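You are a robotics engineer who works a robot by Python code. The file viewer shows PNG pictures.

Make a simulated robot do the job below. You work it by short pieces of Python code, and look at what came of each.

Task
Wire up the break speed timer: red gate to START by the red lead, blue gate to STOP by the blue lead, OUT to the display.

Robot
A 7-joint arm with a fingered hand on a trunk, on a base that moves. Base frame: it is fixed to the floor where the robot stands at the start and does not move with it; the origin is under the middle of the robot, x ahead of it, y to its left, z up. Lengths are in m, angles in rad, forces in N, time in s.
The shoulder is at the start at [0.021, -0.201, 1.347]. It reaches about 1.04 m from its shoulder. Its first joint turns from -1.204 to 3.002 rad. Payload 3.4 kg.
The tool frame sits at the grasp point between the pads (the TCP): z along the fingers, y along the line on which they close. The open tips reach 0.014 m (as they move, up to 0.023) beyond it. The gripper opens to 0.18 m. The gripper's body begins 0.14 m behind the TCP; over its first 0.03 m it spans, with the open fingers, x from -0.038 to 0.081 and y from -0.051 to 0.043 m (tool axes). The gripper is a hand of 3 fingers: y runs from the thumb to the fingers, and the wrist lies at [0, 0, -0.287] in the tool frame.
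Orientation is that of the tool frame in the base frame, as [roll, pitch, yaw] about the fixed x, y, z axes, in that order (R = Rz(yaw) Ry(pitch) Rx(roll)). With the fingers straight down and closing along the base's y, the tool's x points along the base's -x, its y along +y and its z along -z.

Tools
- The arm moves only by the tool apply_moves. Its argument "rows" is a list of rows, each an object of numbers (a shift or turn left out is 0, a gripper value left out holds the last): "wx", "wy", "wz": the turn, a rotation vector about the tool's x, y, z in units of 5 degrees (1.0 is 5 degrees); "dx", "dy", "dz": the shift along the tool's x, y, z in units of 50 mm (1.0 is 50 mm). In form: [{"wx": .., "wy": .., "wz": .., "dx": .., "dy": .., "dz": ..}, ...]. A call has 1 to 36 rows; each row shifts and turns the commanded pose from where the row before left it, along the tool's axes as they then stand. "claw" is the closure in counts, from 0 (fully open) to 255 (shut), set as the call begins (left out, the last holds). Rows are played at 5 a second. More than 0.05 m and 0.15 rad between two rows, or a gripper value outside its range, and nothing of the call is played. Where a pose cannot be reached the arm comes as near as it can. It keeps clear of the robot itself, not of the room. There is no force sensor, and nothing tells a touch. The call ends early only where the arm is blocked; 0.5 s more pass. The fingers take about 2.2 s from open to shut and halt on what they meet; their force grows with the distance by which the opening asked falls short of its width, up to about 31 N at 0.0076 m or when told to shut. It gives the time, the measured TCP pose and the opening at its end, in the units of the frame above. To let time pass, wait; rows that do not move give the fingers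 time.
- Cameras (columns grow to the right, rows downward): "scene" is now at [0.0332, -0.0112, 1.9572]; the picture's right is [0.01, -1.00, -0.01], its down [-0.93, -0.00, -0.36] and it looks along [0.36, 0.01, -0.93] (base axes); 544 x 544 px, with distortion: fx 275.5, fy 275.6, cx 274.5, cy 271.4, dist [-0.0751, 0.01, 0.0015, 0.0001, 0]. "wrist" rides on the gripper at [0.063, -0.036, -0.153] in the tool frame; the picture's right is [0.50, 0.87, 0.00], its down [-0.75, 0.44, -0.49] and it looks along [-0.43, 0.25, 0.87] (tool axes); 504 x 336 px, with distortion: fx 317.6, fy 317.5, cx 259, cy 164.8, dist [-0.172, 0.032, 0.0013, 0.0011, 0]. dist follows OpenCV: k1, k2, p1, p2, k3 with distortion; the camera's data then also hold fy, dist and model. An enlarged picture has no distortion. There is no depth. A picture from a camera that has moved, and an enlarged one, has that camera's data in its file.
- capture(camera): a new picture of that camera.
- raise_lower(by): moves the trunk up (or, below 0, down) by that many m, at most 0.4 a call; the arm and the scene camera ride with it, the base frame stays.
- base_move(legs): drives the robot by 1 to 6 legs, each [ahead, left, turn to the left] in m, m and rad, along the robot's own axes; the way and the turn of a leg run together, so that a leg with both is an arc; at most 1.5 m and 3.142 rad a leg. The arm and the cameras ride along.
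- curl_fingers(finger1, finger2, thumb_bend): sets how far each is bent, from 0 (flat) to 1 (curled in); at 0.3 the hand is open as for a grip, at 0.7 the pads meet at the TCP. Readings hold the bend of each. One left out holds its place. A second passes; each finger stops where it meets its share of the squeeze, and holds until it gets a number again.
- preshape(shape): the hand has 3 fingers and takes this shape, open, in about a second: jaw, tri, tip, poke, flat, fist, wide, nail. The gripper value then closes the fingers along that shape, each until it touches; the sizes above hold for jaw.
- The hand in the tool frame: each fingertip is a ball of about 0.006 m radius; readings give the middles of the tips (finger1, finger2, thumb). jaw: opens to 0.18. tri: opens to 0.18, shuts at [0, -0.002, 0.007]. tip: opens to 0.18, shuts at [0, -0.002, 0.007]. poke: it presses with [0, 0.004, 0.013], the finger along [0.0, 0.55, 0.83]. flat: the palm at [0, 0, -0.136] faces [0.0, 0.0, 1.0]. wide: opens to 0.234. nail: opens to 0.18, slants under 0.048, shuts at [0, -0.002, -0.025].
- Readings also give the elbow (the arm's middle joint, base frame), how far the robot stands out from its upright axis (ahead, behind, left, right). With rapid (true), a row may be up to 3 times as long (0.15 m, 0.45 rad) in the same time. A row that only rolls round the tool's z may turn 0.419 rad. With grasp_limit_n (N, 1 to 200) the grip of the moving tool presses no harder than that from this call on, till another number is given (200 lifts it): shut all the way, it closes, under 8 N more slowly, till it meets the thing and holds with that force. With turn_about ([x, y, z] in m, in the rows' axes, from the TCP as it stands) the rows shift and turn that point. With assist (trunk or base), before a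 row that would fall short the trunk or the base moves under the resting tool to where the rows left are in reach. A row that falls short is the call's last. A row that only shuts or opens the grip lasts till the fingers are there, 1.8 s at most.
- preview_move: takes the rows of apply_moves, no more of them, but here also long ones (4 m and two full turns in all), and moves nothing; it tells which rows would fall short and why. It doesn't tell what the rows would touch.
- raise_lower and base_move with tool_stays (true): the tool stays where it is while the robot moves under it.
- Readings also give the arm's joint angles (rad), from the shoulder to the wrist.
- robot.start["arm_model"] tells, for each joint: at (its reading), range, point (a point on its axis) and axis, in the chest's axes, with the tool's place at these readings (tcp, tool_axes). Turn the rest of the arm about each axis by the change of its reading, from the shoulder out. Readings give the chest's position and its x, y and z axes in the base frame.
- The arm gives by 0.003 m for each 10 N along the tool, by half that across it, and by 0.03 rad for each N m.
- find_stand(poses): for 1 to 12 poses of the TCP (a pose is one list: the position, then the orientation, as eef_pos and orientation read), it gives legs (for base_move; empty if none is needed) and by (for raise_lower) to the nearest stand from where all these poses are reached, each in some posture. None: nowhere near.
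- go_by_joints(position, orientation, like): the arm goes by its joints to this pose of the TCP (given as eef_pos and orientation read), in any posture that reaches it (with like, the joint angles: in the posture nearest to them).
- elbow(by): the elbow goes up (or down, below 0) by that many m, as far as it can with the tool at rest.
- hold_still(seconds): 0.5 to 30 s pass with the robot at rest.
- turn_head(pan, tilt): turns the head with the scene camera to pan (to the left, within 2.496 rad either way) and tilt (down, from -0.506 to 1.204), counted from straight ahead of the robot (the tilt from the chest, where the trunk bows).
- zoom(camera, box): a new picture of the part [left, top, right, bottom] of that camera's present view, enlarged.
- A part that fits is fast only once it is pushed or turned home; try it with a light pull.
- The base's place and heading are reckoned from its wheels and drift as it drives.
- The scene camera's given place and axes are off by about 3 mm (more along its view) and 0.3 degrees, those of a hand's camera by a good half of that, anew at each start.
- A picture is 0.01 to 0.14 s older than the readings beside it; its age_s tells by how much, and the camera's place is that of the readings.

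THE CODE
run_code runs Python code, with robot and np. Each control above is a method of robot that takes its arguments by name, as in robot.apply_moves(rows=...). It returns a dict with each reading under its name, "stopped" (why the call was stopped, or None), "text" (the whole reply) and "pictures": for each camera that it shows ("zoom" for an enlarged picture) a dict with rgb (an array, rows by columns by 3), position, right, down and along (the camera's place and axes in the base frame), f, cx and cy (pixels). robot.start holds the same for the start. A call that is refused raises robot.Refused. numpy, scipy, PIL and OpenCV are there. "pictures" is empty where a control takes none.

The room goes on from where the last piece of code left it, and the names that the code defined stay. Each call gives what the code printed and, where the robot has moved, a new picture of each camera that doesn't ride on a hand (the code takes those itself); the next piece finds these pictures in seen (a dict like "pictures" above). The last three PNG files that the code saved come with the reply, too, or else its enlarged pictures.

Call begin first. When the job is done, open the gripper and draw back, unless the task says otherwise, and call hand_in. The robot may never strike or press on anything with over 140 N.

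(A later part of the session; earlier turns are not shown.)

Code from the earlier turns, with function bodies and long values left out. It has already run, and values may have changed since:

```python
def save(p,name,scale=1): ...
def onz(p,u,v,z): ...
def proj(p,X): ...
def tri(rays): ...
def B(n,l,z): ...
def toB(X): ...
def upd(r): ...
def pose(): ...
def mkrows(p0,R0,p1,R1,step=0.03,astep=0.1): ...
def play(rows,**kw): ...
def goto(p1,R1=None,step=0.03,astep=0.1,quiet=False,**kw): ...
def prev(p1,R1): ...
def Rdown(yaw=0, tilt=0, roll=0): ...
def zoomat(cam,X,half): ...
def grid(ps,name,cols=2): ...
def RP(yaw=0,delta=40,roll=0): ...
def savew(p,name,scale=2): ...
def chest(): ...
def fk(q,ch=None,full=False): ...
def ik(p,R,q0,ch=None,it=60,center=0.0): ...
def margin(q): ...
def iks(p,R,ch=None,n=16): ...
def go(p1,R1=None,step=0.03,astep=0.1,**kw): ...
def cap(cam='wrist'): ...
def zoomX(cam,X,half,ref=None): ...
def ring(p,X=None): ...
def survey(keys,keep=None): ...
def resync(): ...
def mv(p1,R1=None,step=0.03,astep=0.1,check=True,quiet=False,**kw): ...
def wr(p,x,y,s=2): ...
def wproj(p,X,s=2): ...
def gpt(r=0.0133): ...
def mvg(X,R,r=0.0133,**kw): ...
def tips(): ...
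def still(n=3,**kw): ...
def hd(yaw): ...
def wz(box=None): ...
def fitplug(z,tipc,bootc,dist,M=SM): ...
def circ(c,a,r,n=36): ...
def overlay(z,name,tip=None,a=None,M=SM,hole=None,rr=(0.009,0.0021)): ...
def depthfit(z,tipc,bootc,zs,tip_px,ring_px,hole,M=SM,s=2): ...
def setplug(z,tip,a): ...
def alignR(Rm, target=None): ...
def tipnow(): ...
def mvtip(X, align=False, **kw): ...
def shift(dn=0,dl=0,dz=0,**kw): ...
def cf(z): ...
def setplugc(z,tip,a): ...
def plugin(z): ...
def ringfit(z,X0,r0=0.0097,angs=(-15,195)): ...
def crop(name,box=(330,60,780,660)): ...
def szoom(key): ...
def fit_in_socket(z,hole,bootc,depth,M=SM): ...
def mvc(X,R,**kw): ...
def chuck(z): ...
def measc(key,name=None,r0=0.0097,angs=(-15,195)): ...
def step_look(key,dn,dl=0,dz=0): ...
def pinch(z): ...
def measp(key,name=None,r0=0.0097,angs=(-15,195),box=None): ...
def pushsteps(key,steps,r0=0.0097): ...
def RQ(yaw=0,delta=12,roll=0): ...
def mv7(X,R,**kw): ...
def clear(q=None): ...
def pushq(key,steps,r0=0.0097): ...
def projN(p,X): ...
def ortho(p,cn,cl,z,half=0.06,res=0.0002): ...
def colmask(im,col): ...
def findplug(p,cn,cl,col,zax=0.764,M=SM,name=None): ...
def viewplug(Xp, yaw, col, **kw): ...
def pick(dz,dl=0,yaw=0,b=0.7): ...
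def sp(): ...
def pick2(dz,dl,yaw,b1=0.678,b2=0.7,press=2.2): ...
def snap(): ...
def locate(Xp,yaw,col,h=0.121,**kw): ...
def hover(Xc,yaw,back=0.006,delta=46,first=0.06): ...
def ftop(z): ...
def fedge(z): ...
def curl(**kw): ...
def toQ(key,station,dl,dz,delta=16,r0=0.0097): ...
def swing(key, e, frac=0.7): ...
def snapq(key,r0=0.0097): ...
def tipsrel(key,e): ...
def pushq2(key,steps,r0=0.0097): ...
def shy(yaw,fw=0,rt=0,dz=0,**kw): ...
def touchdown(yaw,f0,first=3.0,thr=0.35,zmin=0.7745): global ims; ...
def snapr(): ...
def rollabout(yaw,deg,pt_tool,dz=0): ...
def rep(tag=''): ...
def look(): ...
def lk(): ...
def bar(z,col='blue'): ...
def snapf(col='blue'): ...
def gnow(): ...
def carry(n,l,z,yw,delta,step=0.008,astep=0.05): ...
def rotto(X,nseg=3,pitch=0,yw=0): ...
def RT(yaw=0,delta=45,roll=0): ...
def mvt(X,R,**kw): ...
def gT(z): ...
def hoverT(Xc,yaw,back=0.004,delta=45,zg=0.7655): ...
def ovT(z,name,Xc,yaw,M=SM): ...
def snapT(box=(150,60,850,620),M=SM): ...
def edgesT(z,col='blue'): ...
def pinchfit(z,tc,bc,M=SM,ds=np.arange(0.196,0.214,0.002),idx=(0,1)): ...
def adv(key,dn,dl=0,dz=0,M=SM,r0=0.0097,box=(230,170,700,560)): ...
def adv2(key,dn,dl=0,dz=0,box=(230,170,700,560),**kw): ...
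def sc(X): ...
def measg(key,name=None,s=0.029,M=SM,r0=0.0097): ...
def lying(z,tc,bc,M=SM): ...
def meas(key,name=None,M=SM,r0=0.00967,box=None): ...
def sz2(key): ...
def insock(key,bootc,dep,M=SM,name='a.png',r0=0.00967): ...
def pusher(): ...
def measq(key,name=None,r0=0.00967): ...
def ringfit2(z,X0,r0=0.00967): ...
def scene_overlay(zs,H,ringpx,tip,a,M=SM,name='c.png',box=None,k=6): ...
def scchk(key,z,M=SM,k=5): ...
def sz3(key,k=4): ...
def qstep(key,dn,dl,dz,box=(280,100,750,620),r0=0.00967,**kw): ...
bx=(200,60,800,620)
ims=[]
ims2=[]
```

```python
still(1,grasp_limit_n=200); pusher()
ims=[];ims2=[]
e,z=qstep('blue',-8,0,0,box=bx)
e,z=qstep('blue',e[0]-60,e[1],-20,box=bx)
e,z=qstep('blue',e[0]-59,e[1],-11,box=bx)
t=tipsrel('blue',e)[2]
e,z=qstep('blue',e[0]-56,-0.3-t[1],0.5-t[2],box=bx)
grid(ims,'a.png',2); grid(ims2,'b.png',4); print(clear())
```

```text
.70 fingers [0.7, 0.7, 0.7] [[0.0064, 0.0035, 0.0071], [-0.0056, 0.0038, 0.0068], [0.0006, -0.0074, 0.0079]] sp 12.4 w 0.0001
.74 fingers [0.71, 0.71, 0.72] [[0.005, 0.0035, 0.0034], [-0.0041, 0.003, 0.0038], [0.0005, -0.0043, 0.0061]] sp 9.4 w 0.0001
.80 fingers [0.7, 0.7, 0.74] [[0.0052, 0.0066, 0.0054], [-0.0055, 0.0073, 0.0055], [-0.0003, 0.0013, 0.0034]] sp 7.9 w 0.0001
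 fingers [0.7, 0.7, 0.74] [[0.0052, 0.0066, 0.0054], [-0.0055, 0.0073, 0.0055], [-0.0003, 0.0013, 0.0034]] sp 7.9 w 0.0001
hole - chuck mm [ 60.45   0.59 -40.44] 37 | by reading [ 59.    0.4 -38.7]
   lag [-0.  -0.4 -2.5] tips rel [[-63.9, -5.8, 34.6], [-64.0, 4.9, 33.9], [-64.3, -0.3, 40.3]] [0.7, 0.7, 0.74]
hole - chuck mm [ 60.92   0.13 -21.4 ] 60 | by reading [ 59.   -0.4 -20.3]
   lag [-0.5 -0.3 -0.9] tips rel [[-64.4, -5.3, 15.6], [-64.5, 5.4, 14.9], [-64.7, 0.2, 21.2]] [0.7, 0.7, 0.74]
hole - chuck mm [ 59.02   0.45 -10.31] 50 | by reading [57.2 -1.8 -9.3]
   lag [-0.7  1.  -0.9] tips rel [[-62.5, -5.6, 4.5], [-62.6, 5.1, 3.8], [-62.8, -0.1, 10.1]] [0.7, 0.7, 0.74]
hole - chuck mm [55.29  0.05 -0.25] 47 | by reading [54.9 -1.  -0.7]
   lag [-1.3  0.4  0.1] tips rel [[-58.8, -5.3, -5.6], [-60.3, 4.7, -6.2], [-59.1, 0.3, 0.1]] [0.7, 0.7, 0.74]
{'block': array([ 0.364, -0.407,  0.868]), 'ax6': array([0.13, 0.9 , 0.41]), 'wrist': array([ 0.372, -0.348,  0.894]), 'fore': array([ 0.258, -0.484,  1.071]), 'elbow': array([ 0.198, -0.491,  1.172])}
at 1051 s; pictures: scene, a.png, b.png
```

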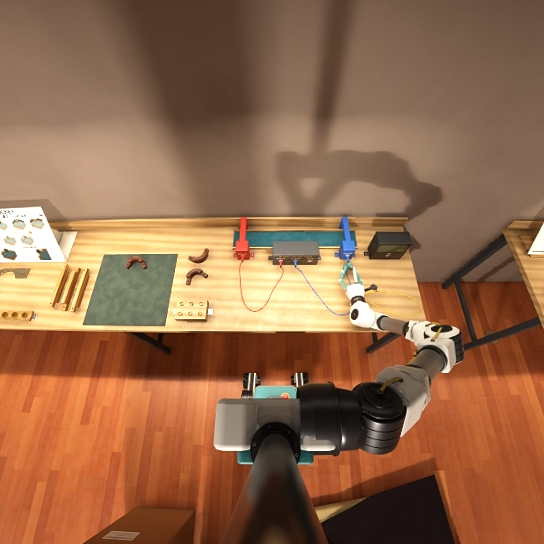

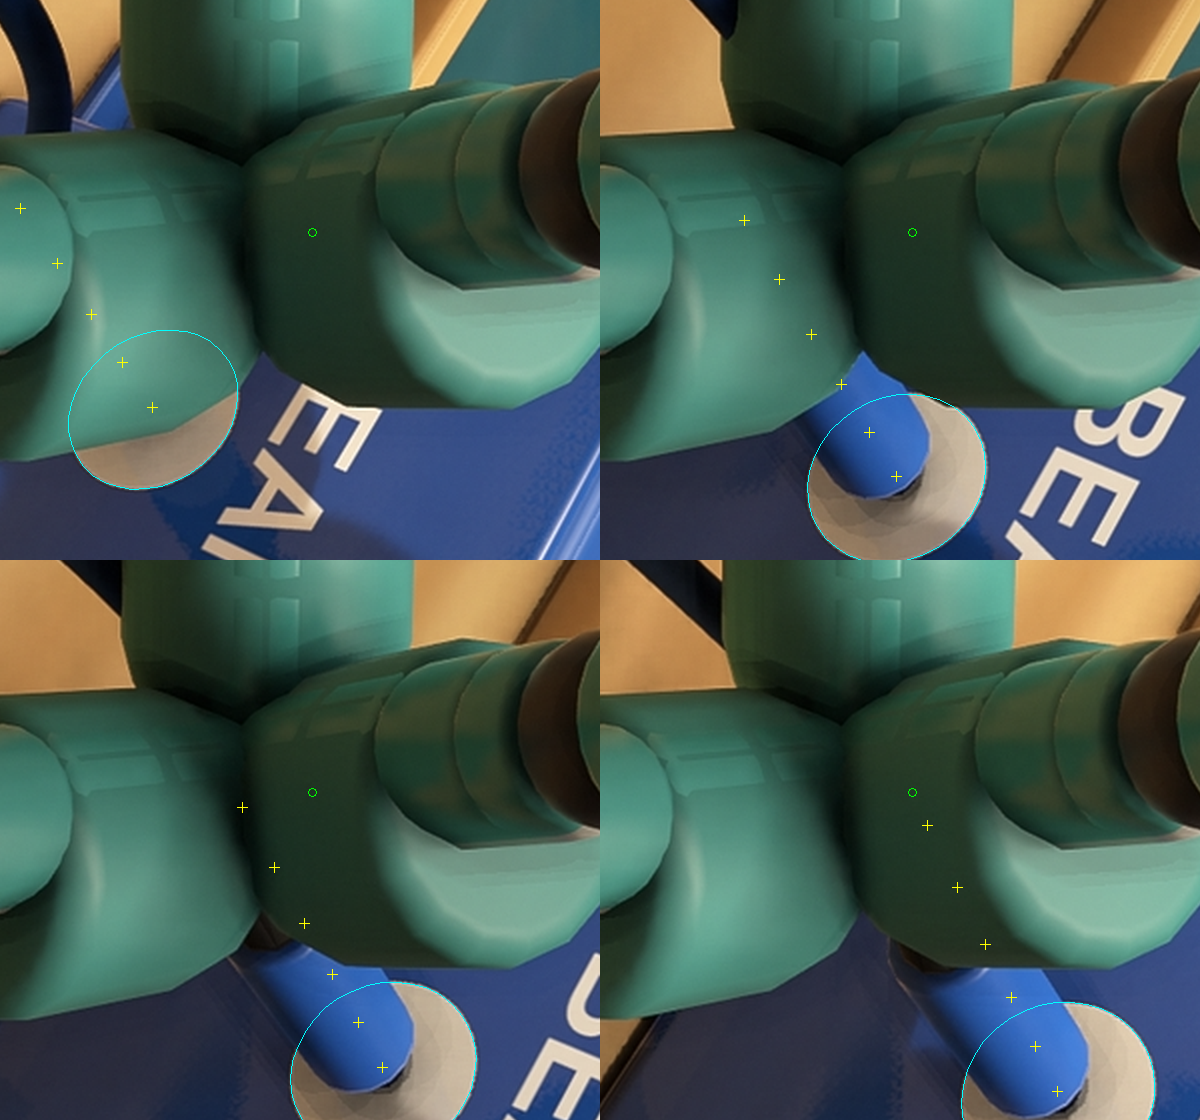

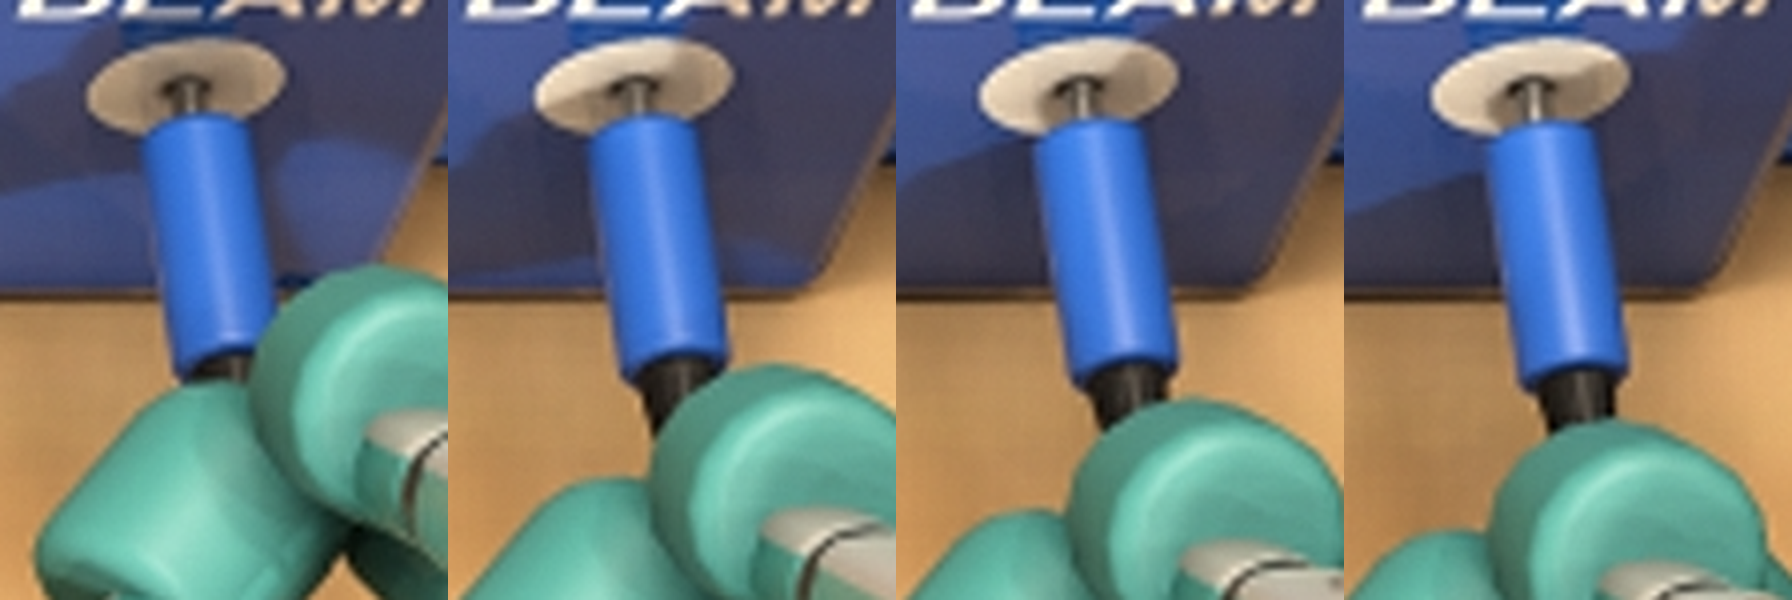

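```python
ims=[];ims2=[]; bx=(280,150,750,660)
e,z=qstep('blue',3.5,-0.6,-1.0,box=bx)
e,z=qstep('blue',2.5,-0.2,0,box=bx)
e,z=qstep('blue',2,-0.2,0,box=bx)
e,z=qstep('blue',2,-0.2,0,box=bx)
grid(ims,'a.png',4); grid(ims2,'b.png',4)
```

```text
hole - chuck mm [52.86  0.34  1.09] 47 | by reading [51.8 -1.   0.8]
   lag [-1.7  0.9 -0.4] tips rel [[-56.3, -5.5, -6.9], [-57.9, 4.5, -7.5], [-56.7, -0.0, -1.3]] [0.7, 0.7, 0.74]
hole - chuck mm [49.87  0.16  1.91] 54 | by reading [49.2 -1.3  3.2]
   lag [-1.7  1.5 -2.8] tips rel [[-53.3, -5.4, -7.8], [-54.9, 4.6, -8.3], [-53.7, 0.1, -2.1]] [0.7, 0.7, 0.74]
hole - chuck mm [49.61  0.18  1.61] 54 | by reading [49.  -1.3  2.7]
   lag [-3.5  1.7 -2.3] tips rel [[-53.1, -5.4, -7.4], [-53.7, 4.9, -8.2], [-53.4, 0.1, -1.8]] [0.7, 0.7, 0.74]
hole - chuck mm [48.01  0.11  1.9 ] 57 | by reading [48.3 -2.4  2. ]
   lag [-4.8  3.  -1.6] tips rel [[-51.5, -5.3, -7.7], [-52.2, 5.0, -8.5], [-51.8, 0.2, -2.1]] [0.7, 0.7, 0.74]
at 1058 s; pictures: scene, a.png, b.png
```

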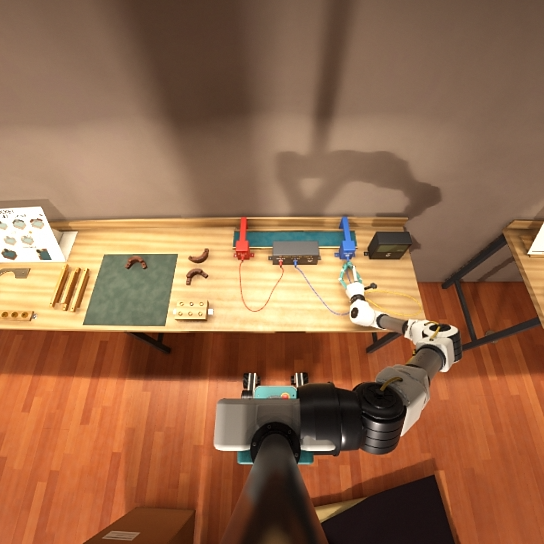

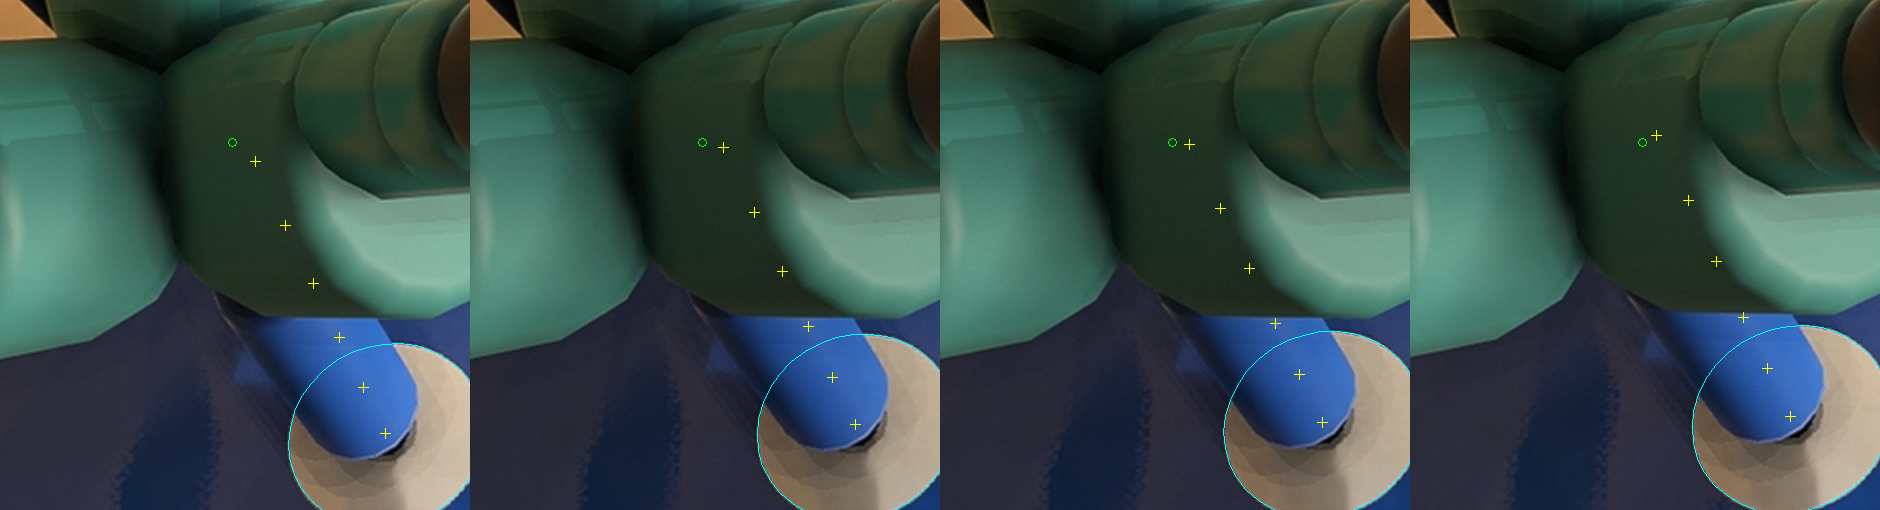

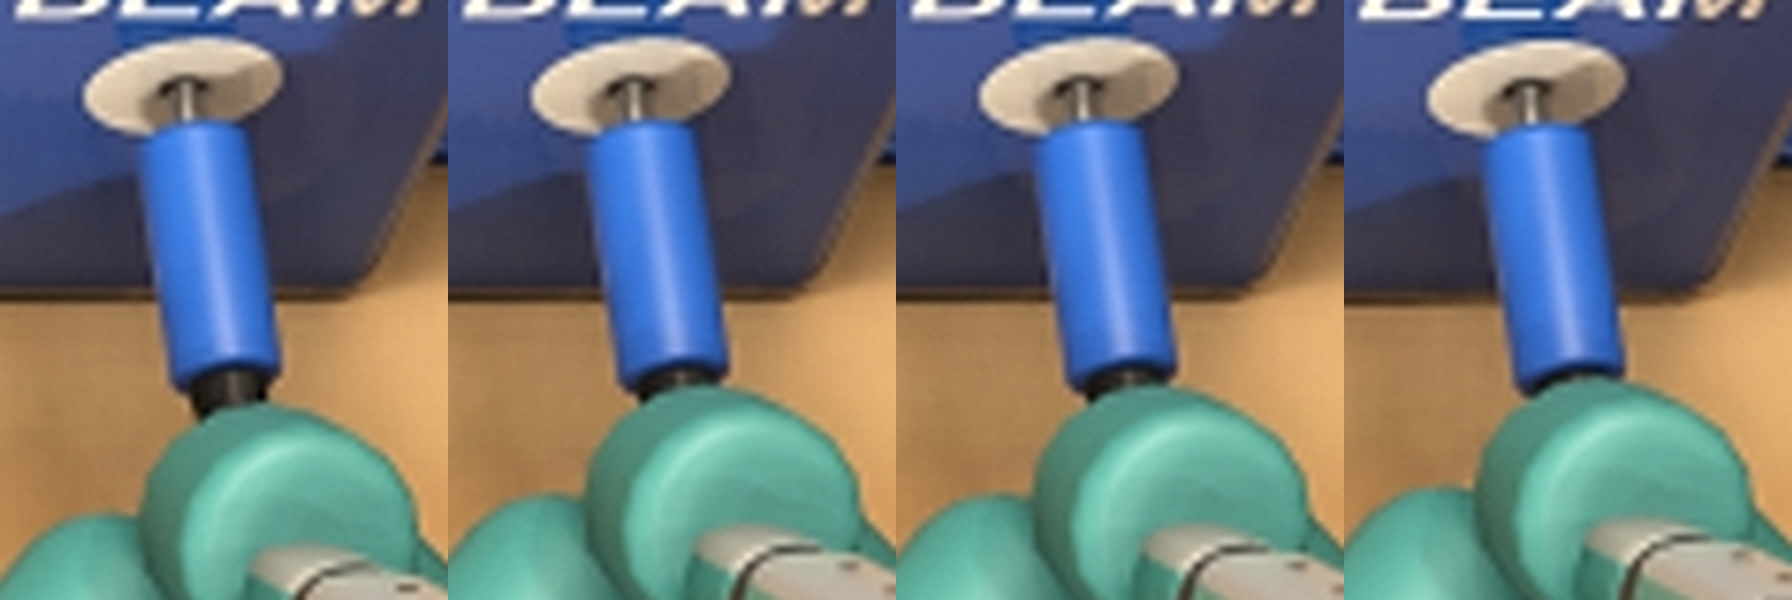

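```python
ims=[];ims2=[]
e,z=qstep('blue',0.3,-0.3,1.5,box=bx)
e,z=qstep('blue',0.5,-0.2,1.5,box=bx)
grid(ims,'a.png',2); grid(ims2,'b.png',2)
```

```text
hole - chuck mm [48.61  0.76  1.19] 61 | by reading [48.3 -1.9  1.6]
   lag [-5.1  2.8 -2.7] tips rel [[-52.1, -6.0, -7.0], [-53.3, 4.0, -9.4], [-53.3, -0.4, -1.9]] [0.7, 0.7, 0.74]
hole - chuck mm [48.44  1.37  0.28] 63 | by reading [47.1 -0.2  1.7]
   lag [-4.3  1.3 -4.3] tips rel [[-52.6, -5.7, -6.5], [-53.1, 3.4, -8.5], [-53.2, -1.0, -1.0]] [0.7, 0.7, 0.74]
at 1062 s; pictures: scene, a.png, b.png
```

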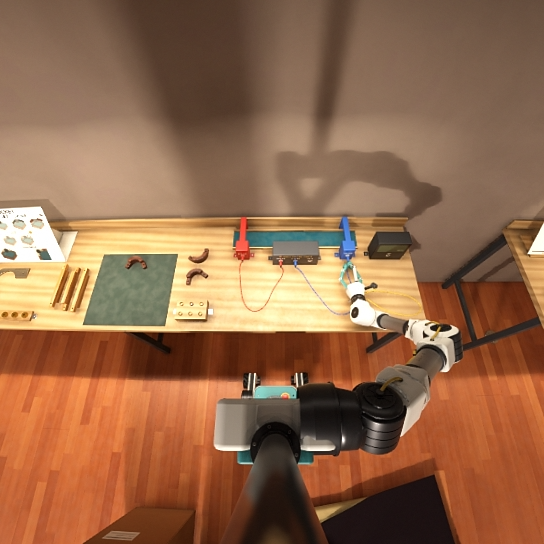

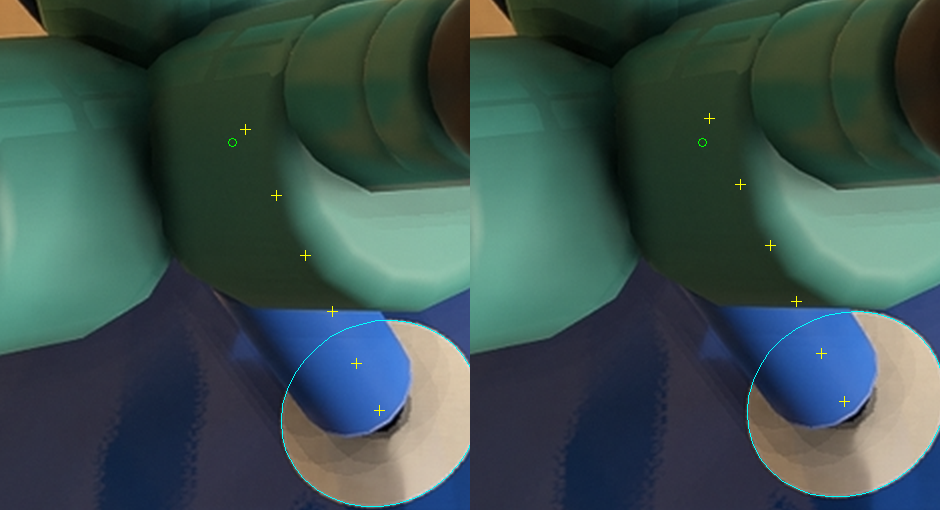

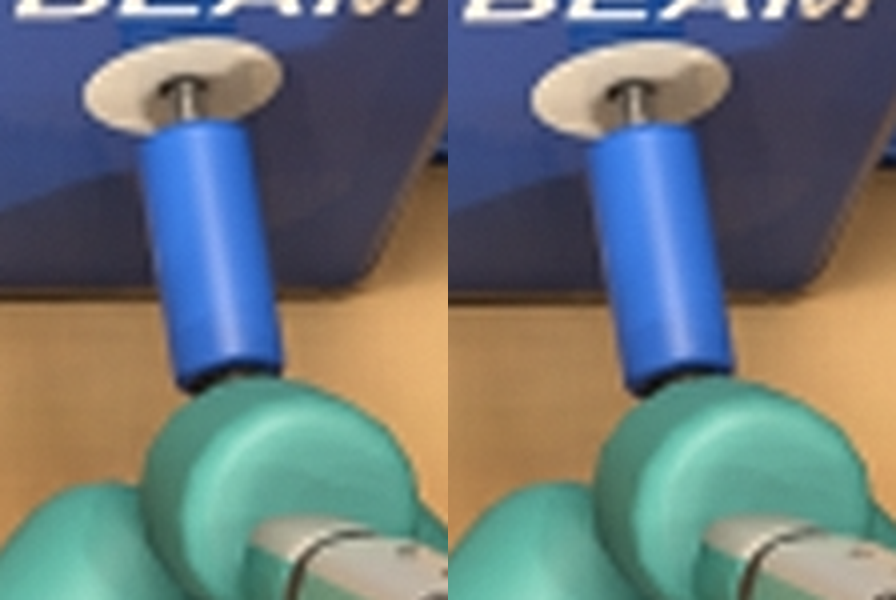

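```python
ims=[];ims2=[]
e,z=qstep('blue',0,0.9,1.5,box=bx)
e,z=qstep('blue',0.3,0.5,1.0,box=bx)
grid(ims,'a.png',2); grid(ims2,'b.png',2)
```

```text
hole - chuck mm [47.62  0.63 -1.58] 64 | by reading [47.  -0.2 -0.4]
   lag [-4.3  0.4 -3.7] tips rel [[-51.8, -4.9, -4.7], [-52.3, 4.2, -6.6], [-52.4, -0.2, 0.9]] [0.7, 0.7, 0.75]
hole - chuck mm [47.45  0.56 -1.69] 67 | by reading [46.7 -0.3 -0.8]
   lag [-4.3 -0.  -4.3] tips rel [[-51.6, -4.9, -4.6], [-52.1, 4.2, -6.5], [-52.2, -0.2, 1.0]] [0.7, 0.7, 0.75]
at 1064 s; pictures: scene, a.png, b.png
```

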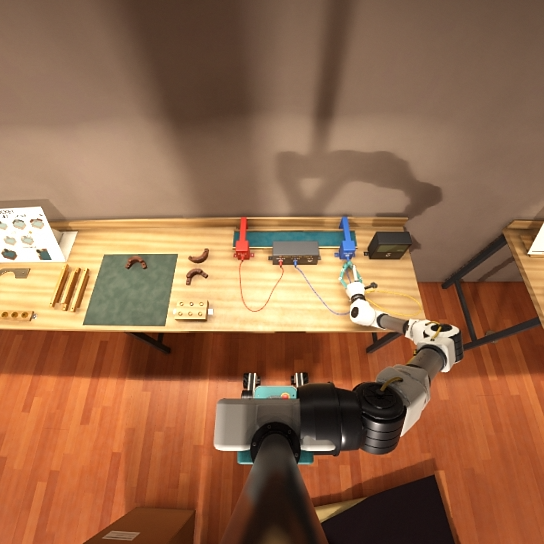

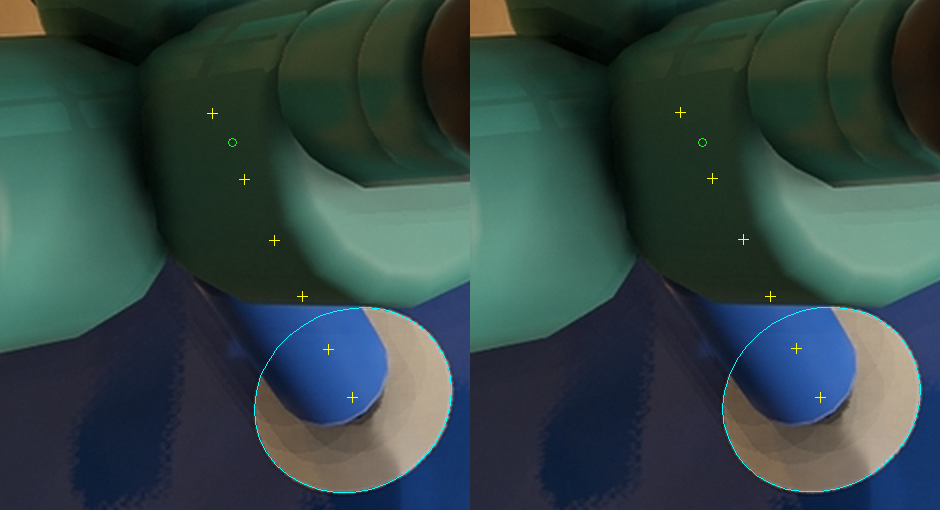

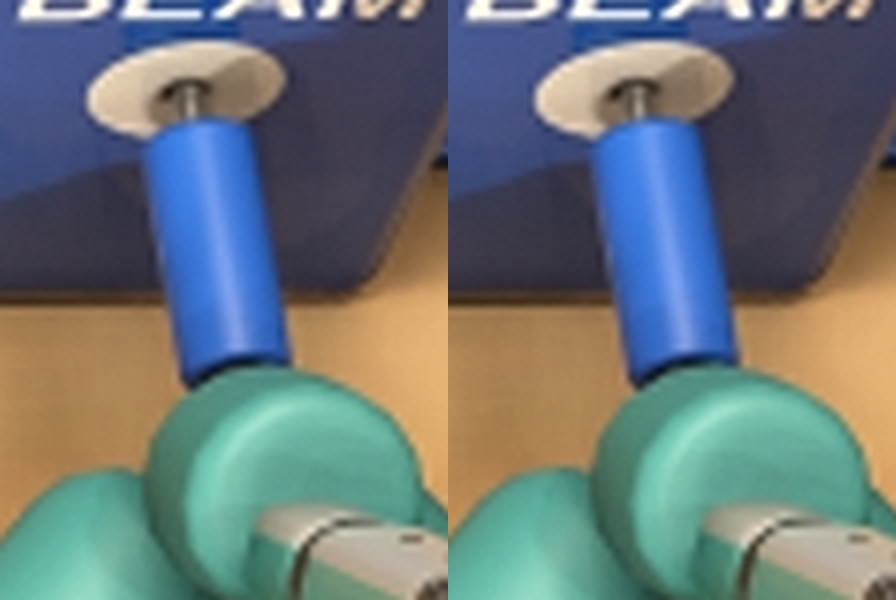

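```python
ims=[];ims2=[]
e,z=qstep('blue',0.8,1.2,1.0,box=bx)
e,z=qstep('blue',1.5,0.5,0.6,box=bx)
grid(ims,'a.png',2); grid(ims2,'b.png',2)
```

```text
hole - chuck mm [44.99 -0.64 -3.51] 64 | by reading [45.  -1.9 -3.3]
   lag [-3.4  0.4 -2.8] tips rel [[-49.1, -3.7, -2.7], [-49.6, 5.4, -4.7], [-50.0, 0.2, 2.3]] [0.7, 0.7, 0.75]
hole - chuck mm [45.47 -0.58 -4.56] 63 | by reading [44.7 -1.3 -3.3]
   lag [-4.6 -0.7 -3.4] tips rel [[-49.6, -3.7, -1.7], [-50.7, 5.4, -3.9], [-50.4, 0.2, 3.4]] [0.69, 0.7, 0.75]
at 1066 s; pictures: scene, a.png, b.png
```

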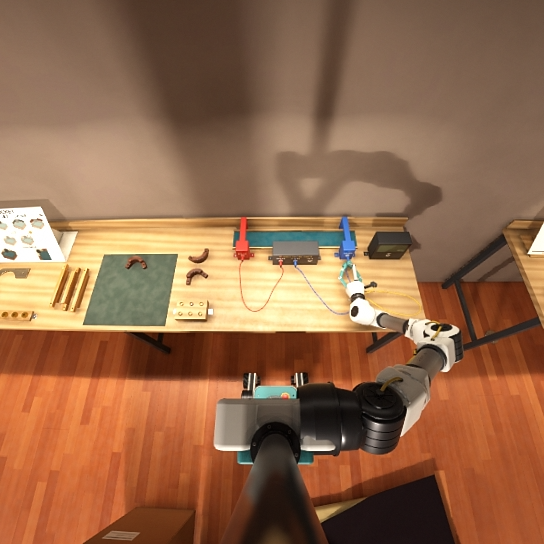

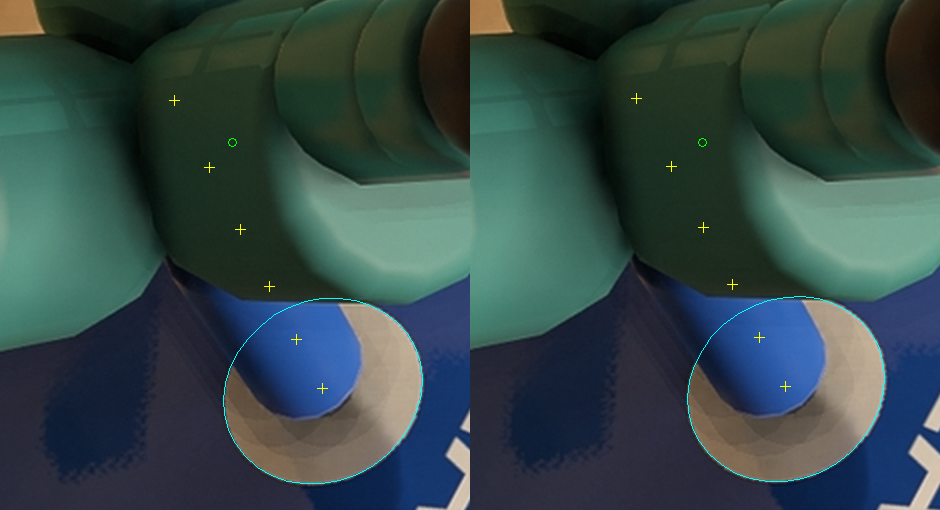

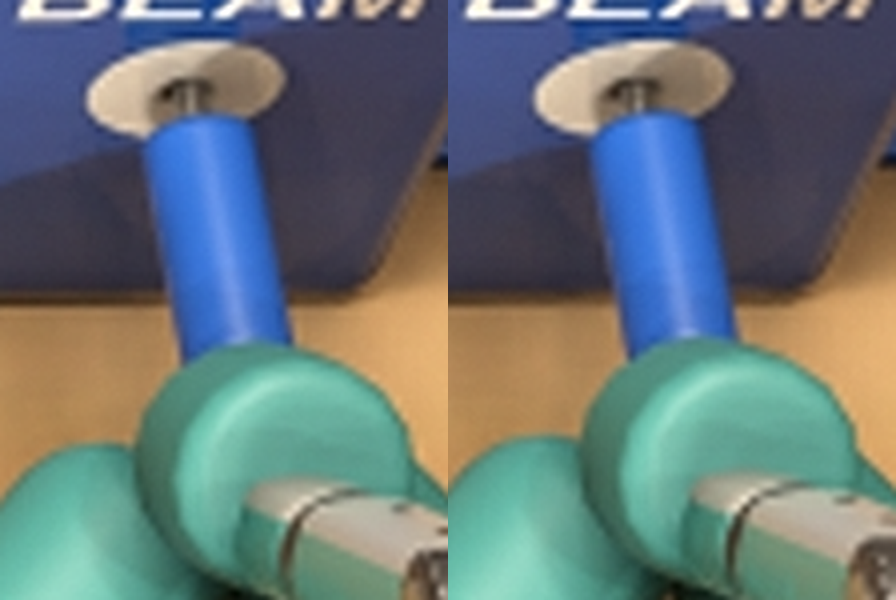

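```python
ims=[];ims2=[]
e,z=qstep('blue',1.8,0.8,0.0,box=bx)
e,z=qstep('blue',1.8,0.2,0.2,box=bx)
grid(ims,'a.png',2); grid(ims2,'b.png',2)
```

```text
hole - chuck mm [44.16 -1.78 -4.03] 65 | by reading [44.1 -2.3 -3. ]
   lag [-5.8 -0.5 -3.7] tips rel [[-49.0, -3.7, -3.5], [-49.4, 6.6, -4.4], [-50.1, 2.2, 2.8]] [0.69, 0.69, 0.75]
hole - chuck mm [43.12 -2.07 -4.01] 71 | by reading [41.3 -3.4 -1.2]
   lag [-4.8  0.4 -5.7] tips rel [[-48.0, -3.4, -3.5], [-48.4, 6.9, -4.4], [-48.5, 1.9, 1.7]] [0.69, 0.69, 0.76]
at 1067 s; pictures: scene, a.png, b.png
```

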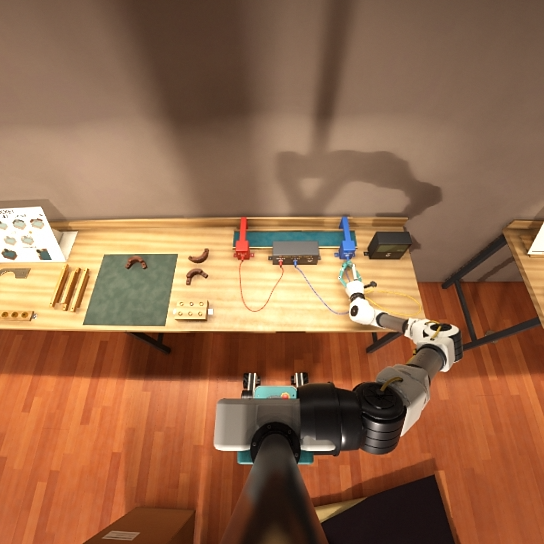

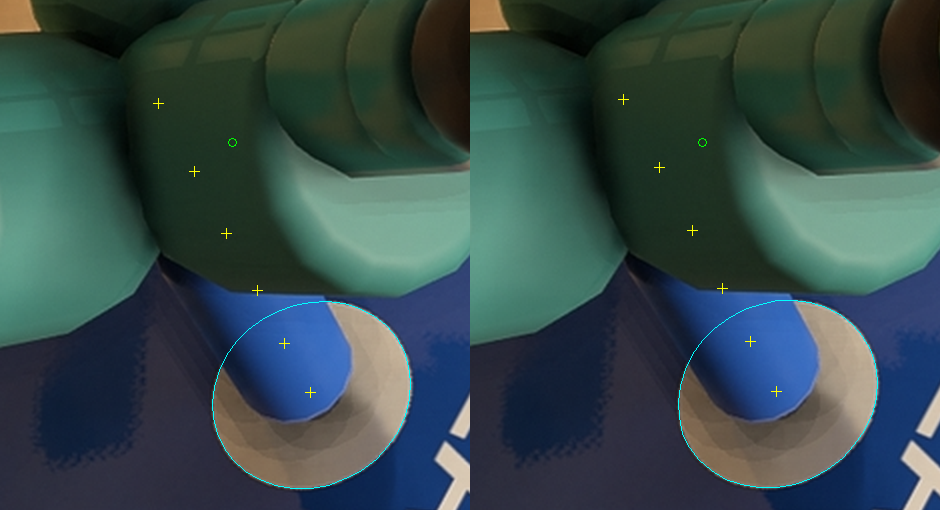

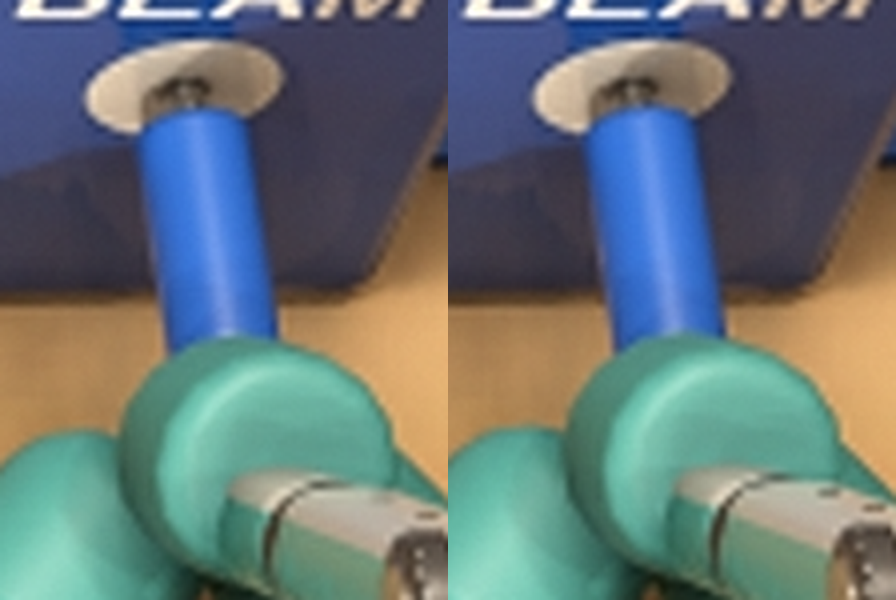

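```python
ims=[];ims2=[]
e,z=qstep('blue',2,-0.3,0.3,box=bx)
e,z=qstep('blue',2,-0.3,0.3,box=bx)
grid(ims,'a.png',2); grid(ims2,'b.png',2)
```

```text
hole - chuck mm [41.99 -0.64 -5.15] 50 | by reading [39.7 -3.2 -3.9]
   lag [-5.2  0.5 -3.3] tips rel [[-47.2, -4.3, -4.6], [-47.5, 5.8, -5.0], [-48.9, 0.4, 1.9]] [0.69, 0.69, 0.77]
hole - chuck mm [39.17 -0.37 -5.43] 54 | by reading [37.9 -1.2 -3.6]
   lag [-5.4 -1.2 -3.9] tips rel [[-44.7, -5.5, -3.3], [-43.7, 6.6, -3.9], [-46.6, 1.7, 2.4]] [0.69, 0.69, 0.76]
at 1071 s; pictures: scene, a.png, b.png
```

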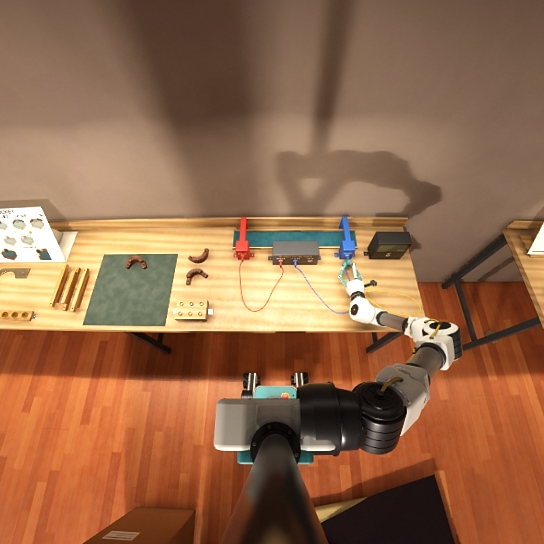

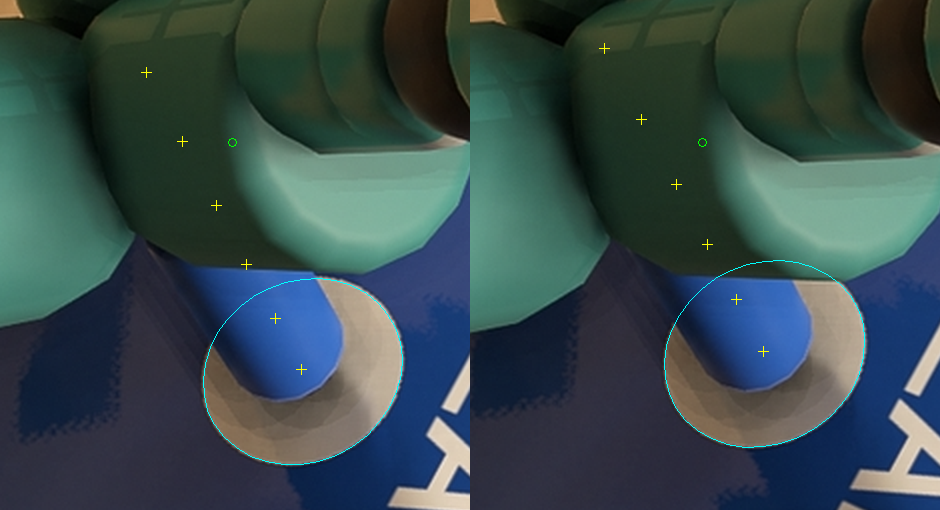

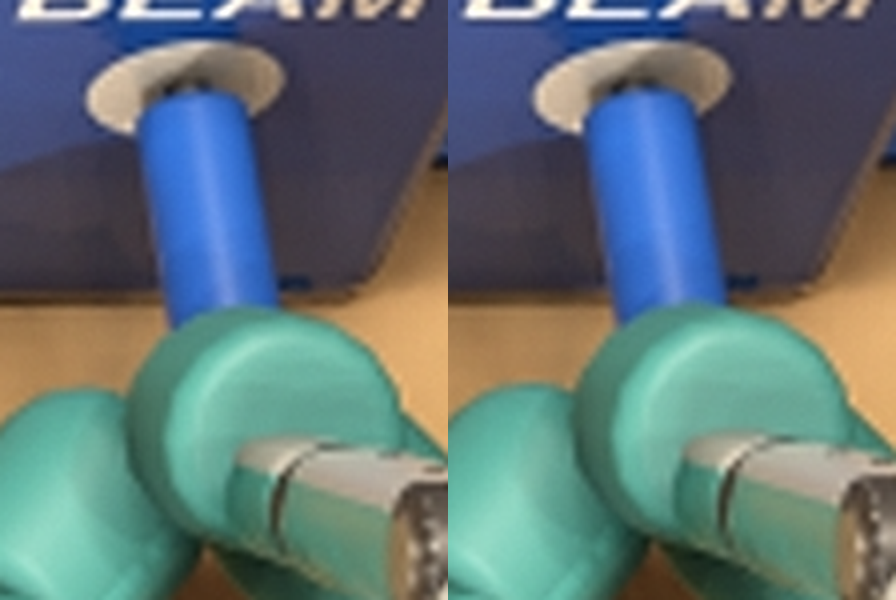

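```python
ims=[];ims2=[]
e,z=qstep('blue',0,0,0,box=bx)
e,z=qstep('blue',2,0,-0.3,box=bx)
grid(ims,'a.png',2); grid(ims2,'b.png',2)
```

```text
hole - chuck mm [39.17 -0.36 -5.44] 55 | by reading [37.9 -1.2 -3.6]
   lag [-5.4 -1.2 -3.9] tips rel [[-44.7, -5.5, -3.3], [-43.7, 6.6, -3.8], [-46.6, 1.7, 2.4]] [0.69, 0.69, 0.76]
hole - chuck mm [39.09 -0.28 -5.5 ] 51 | by reading [36.6 -1.2 -4.8]
   lag [-6.1 -1.2 -2.4] tips rel [[-44.6, -5.6, -3.2], [-43.6, 6.5, -3.8], [-47.0, 0.1, 1.5]] [0.69, 0.69, 0.77]
at 1072 s; pictures: scene, a.png, b.png
```

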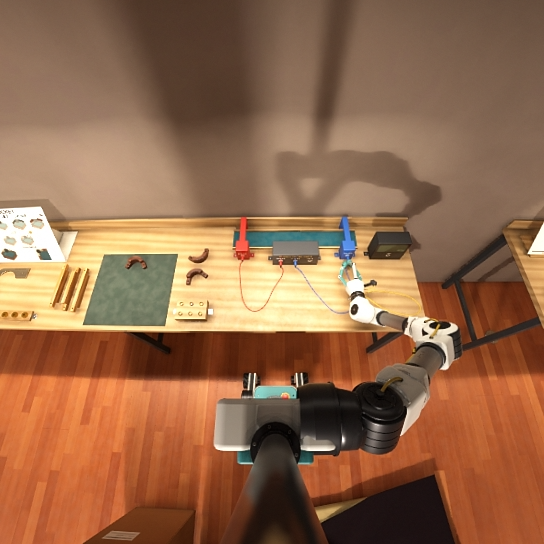

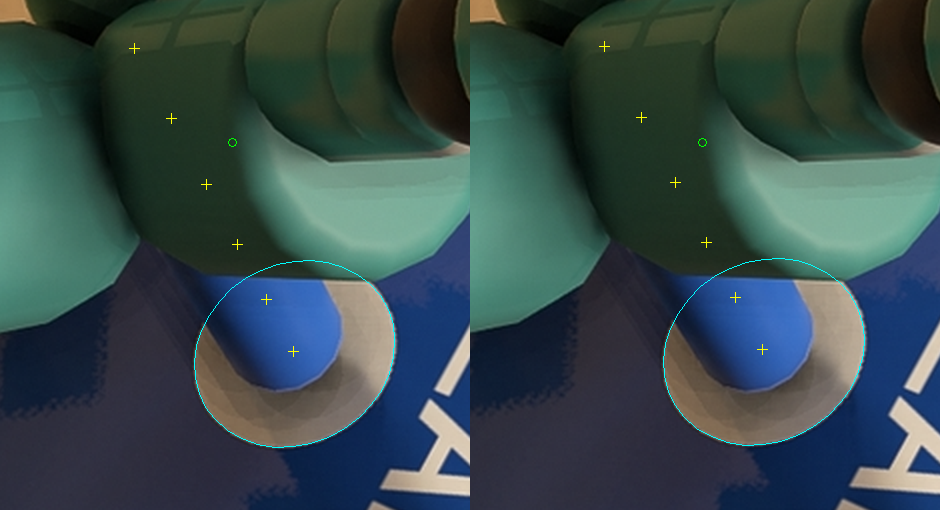

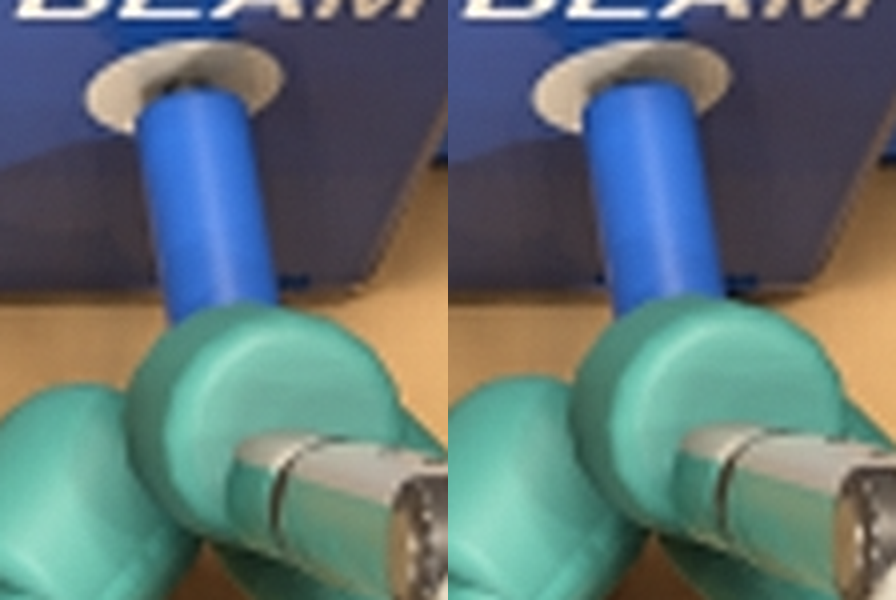

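```python
ims=[];ims2=[]
e,z=qstep('blue',2,0,-0.2,box=bx)
upd(robot.hold_still(seconds=1)); e,z=qstep('blue',0,0,0,box=bx)
grid(ims,'a.png',2); grid(ims2,'b.png',2)
```

```text
hole - chuck mm [34.18 -0.84 -4.02] 57 | by reading [35.7 -1.6 -4.4]
   lag [-7.1 -0.8 -2.6] tips rel [[-39.7, -5.1, -4.7], [-38.7, 7.0, -5.3], [-42.1, 0.6, 0.0]] [0.69, 0.69, 0.77]
hole - chuck mm [34.06 -0.75 -4.21] 56 | by reading [35.5 -1.6 -4.4]
   lag [-7.  -0.8 -2.6] tips rel [[-39.5, -5.2, -4.5], [-38.6, 6.9, -5.1], [-41.9, 0.5, 0.2]] [0.69, 0.69, 0.77]
at 1073 s; pictures: scene, a.png, b.png
```

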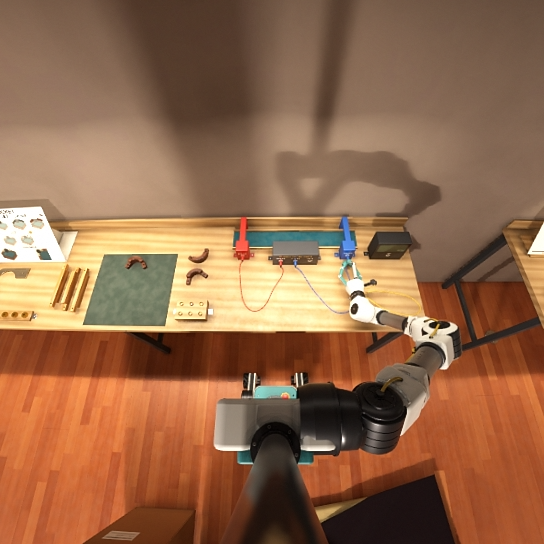

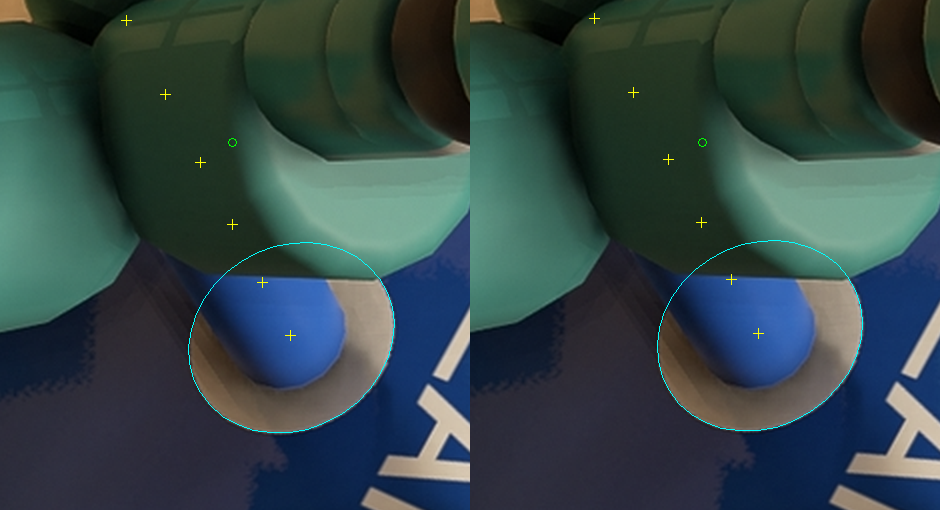

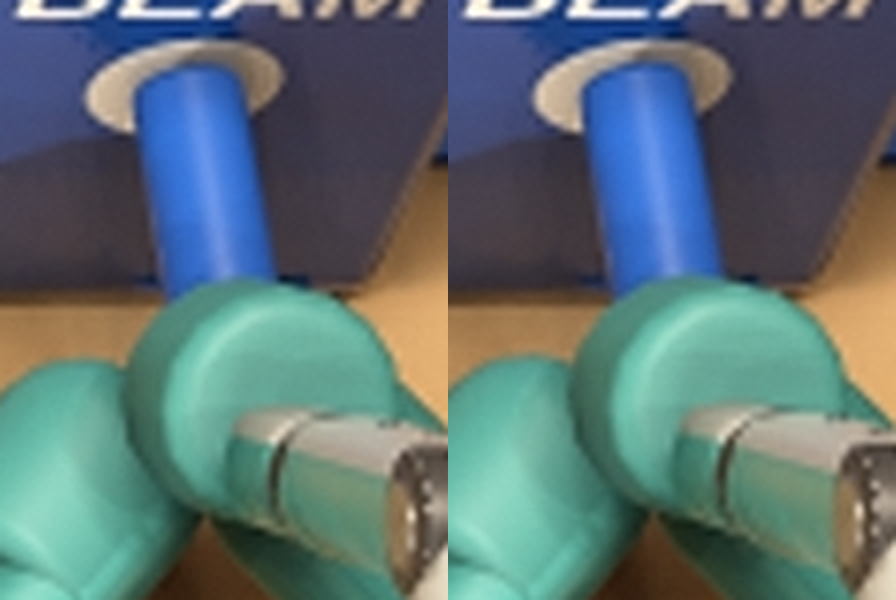

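```python
ims=[];ims2=[]
e,z=qstep('blue',-4,0.3,-1.0,box=bx)
e,z=qstep('blue',-6,0.3,-1.5,box=bx)
e,z=qstep('blue',-8,0,0,box=bx)
shift(-6,0,5,quiet=True); shift(-5,0,20,step=0.006,quiet=True); shift(-10,0,40,step=0.012)
curl(thumb_bend=0.70); curl(finger1=0.62,finger2=0.62,thumb_bend=0.62); rep()
mv7(B(0.56,-0.30,0.95),RQ(0,45),step=0.02)
curl(finger1=0.52,finger2=0.52); curl(thumb_bend=1.0); rep()
mv7(B(0.52,-0.25,0.97),RP(30,75),step=0.02); print(clear())
ims2.append(sz3('blue'))
grid(ims2,'b.png',4)
zs=zoomX('scene',B(0.52,-0.42,0.76),70); save(zs,'c.png')
```

```text
hole - chuck mm [35.89 -0.57 -4.57] 57 | by reading [35.6 -1.9 -2.6]
   lag [-3.1 -0.8 -3.4] tips rel [[-41.4, -5.3, -4.2], [-40.3, 6.8, -4.7], [-42.1, 0.4, 1.3]] [0.69, 0.69, 0.76]
hole - chuck mm [40.31 -2.2  -3.37] 68 | by reading [39.6 -2.3 -1.8]
   lag [-1.1 -0.7 -2.7] tips rel [[-44.4, -3.4, -4.9], [-44.8, 8.7, -4.2], [-46.3, 2.3, 0.8]] [0.69, 0.69, 0.76]
hole - chuck mm [49.26 -1.35 -2.92] 53 | by reading [47.8 -1.8 -2.6]
   lag [-1.2 -1.2 -1.9] tips rel [[-53.3, -4.2, -5.4], [-53.7, 7.9, -4.7], [-55.3, 1.5, 0.4]] [0.69, 0.69, 0.76]
at [ 0.6357 -0.3509  0.8739] err mm [-1.9  0.6 -3.2] ang [ 0.23  0.2  -0.09] q [ 0.89  1.08 -1.89  1.56 -0.96 -0.85 -0.62] w 0.0001
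 fingers [0.62, 0.62, 0.62] [[0.0212, 0.0119, 0.0078], [-0.0213, 0.012, 0.0081], [-0.0002, -0.0245, 0.007]] sp 42.2 w 0.0274
at [ 0.5528 -0.3001  0.9531] err mm [-2.2 -0.1 -1.8] ang [-0.11  0.1  -0.09] q [ 1.24  1.29 -1.99  2.24  0.06 -0.93 -1.5 ] w 0.0275
 fingers [0.52, 0.52, 0.99] [[0.0404, 0.0228, 0.0071], [-0.0397, 0.0227, 0.0081], [0.0003, 0.0532, -0.0371]] sp 67.0 w 0.052
at [ 0.5147 -0.2506  0.9754] err mm [-3.7  0.3 -1.4] ang [-0.25  0.12 -0.21] q [ 1.36  1.17 -1.66  2.22  1.18 -1.19 -0.45] w 0.0528
{'block': array([ 0.391, -0.25 ,  1.246]), 'ax6': array([ 0.88, -0.45,  0.15]), 'wrist': array([ 0.449, -0.279,  1.256]), 'fore': array([ 0.277, -0.459,  1.288]), 'elbow': array([ 0.197, -0.541,  1.315])}
at 1090 s; pictures: scene, b.png, c.png
```

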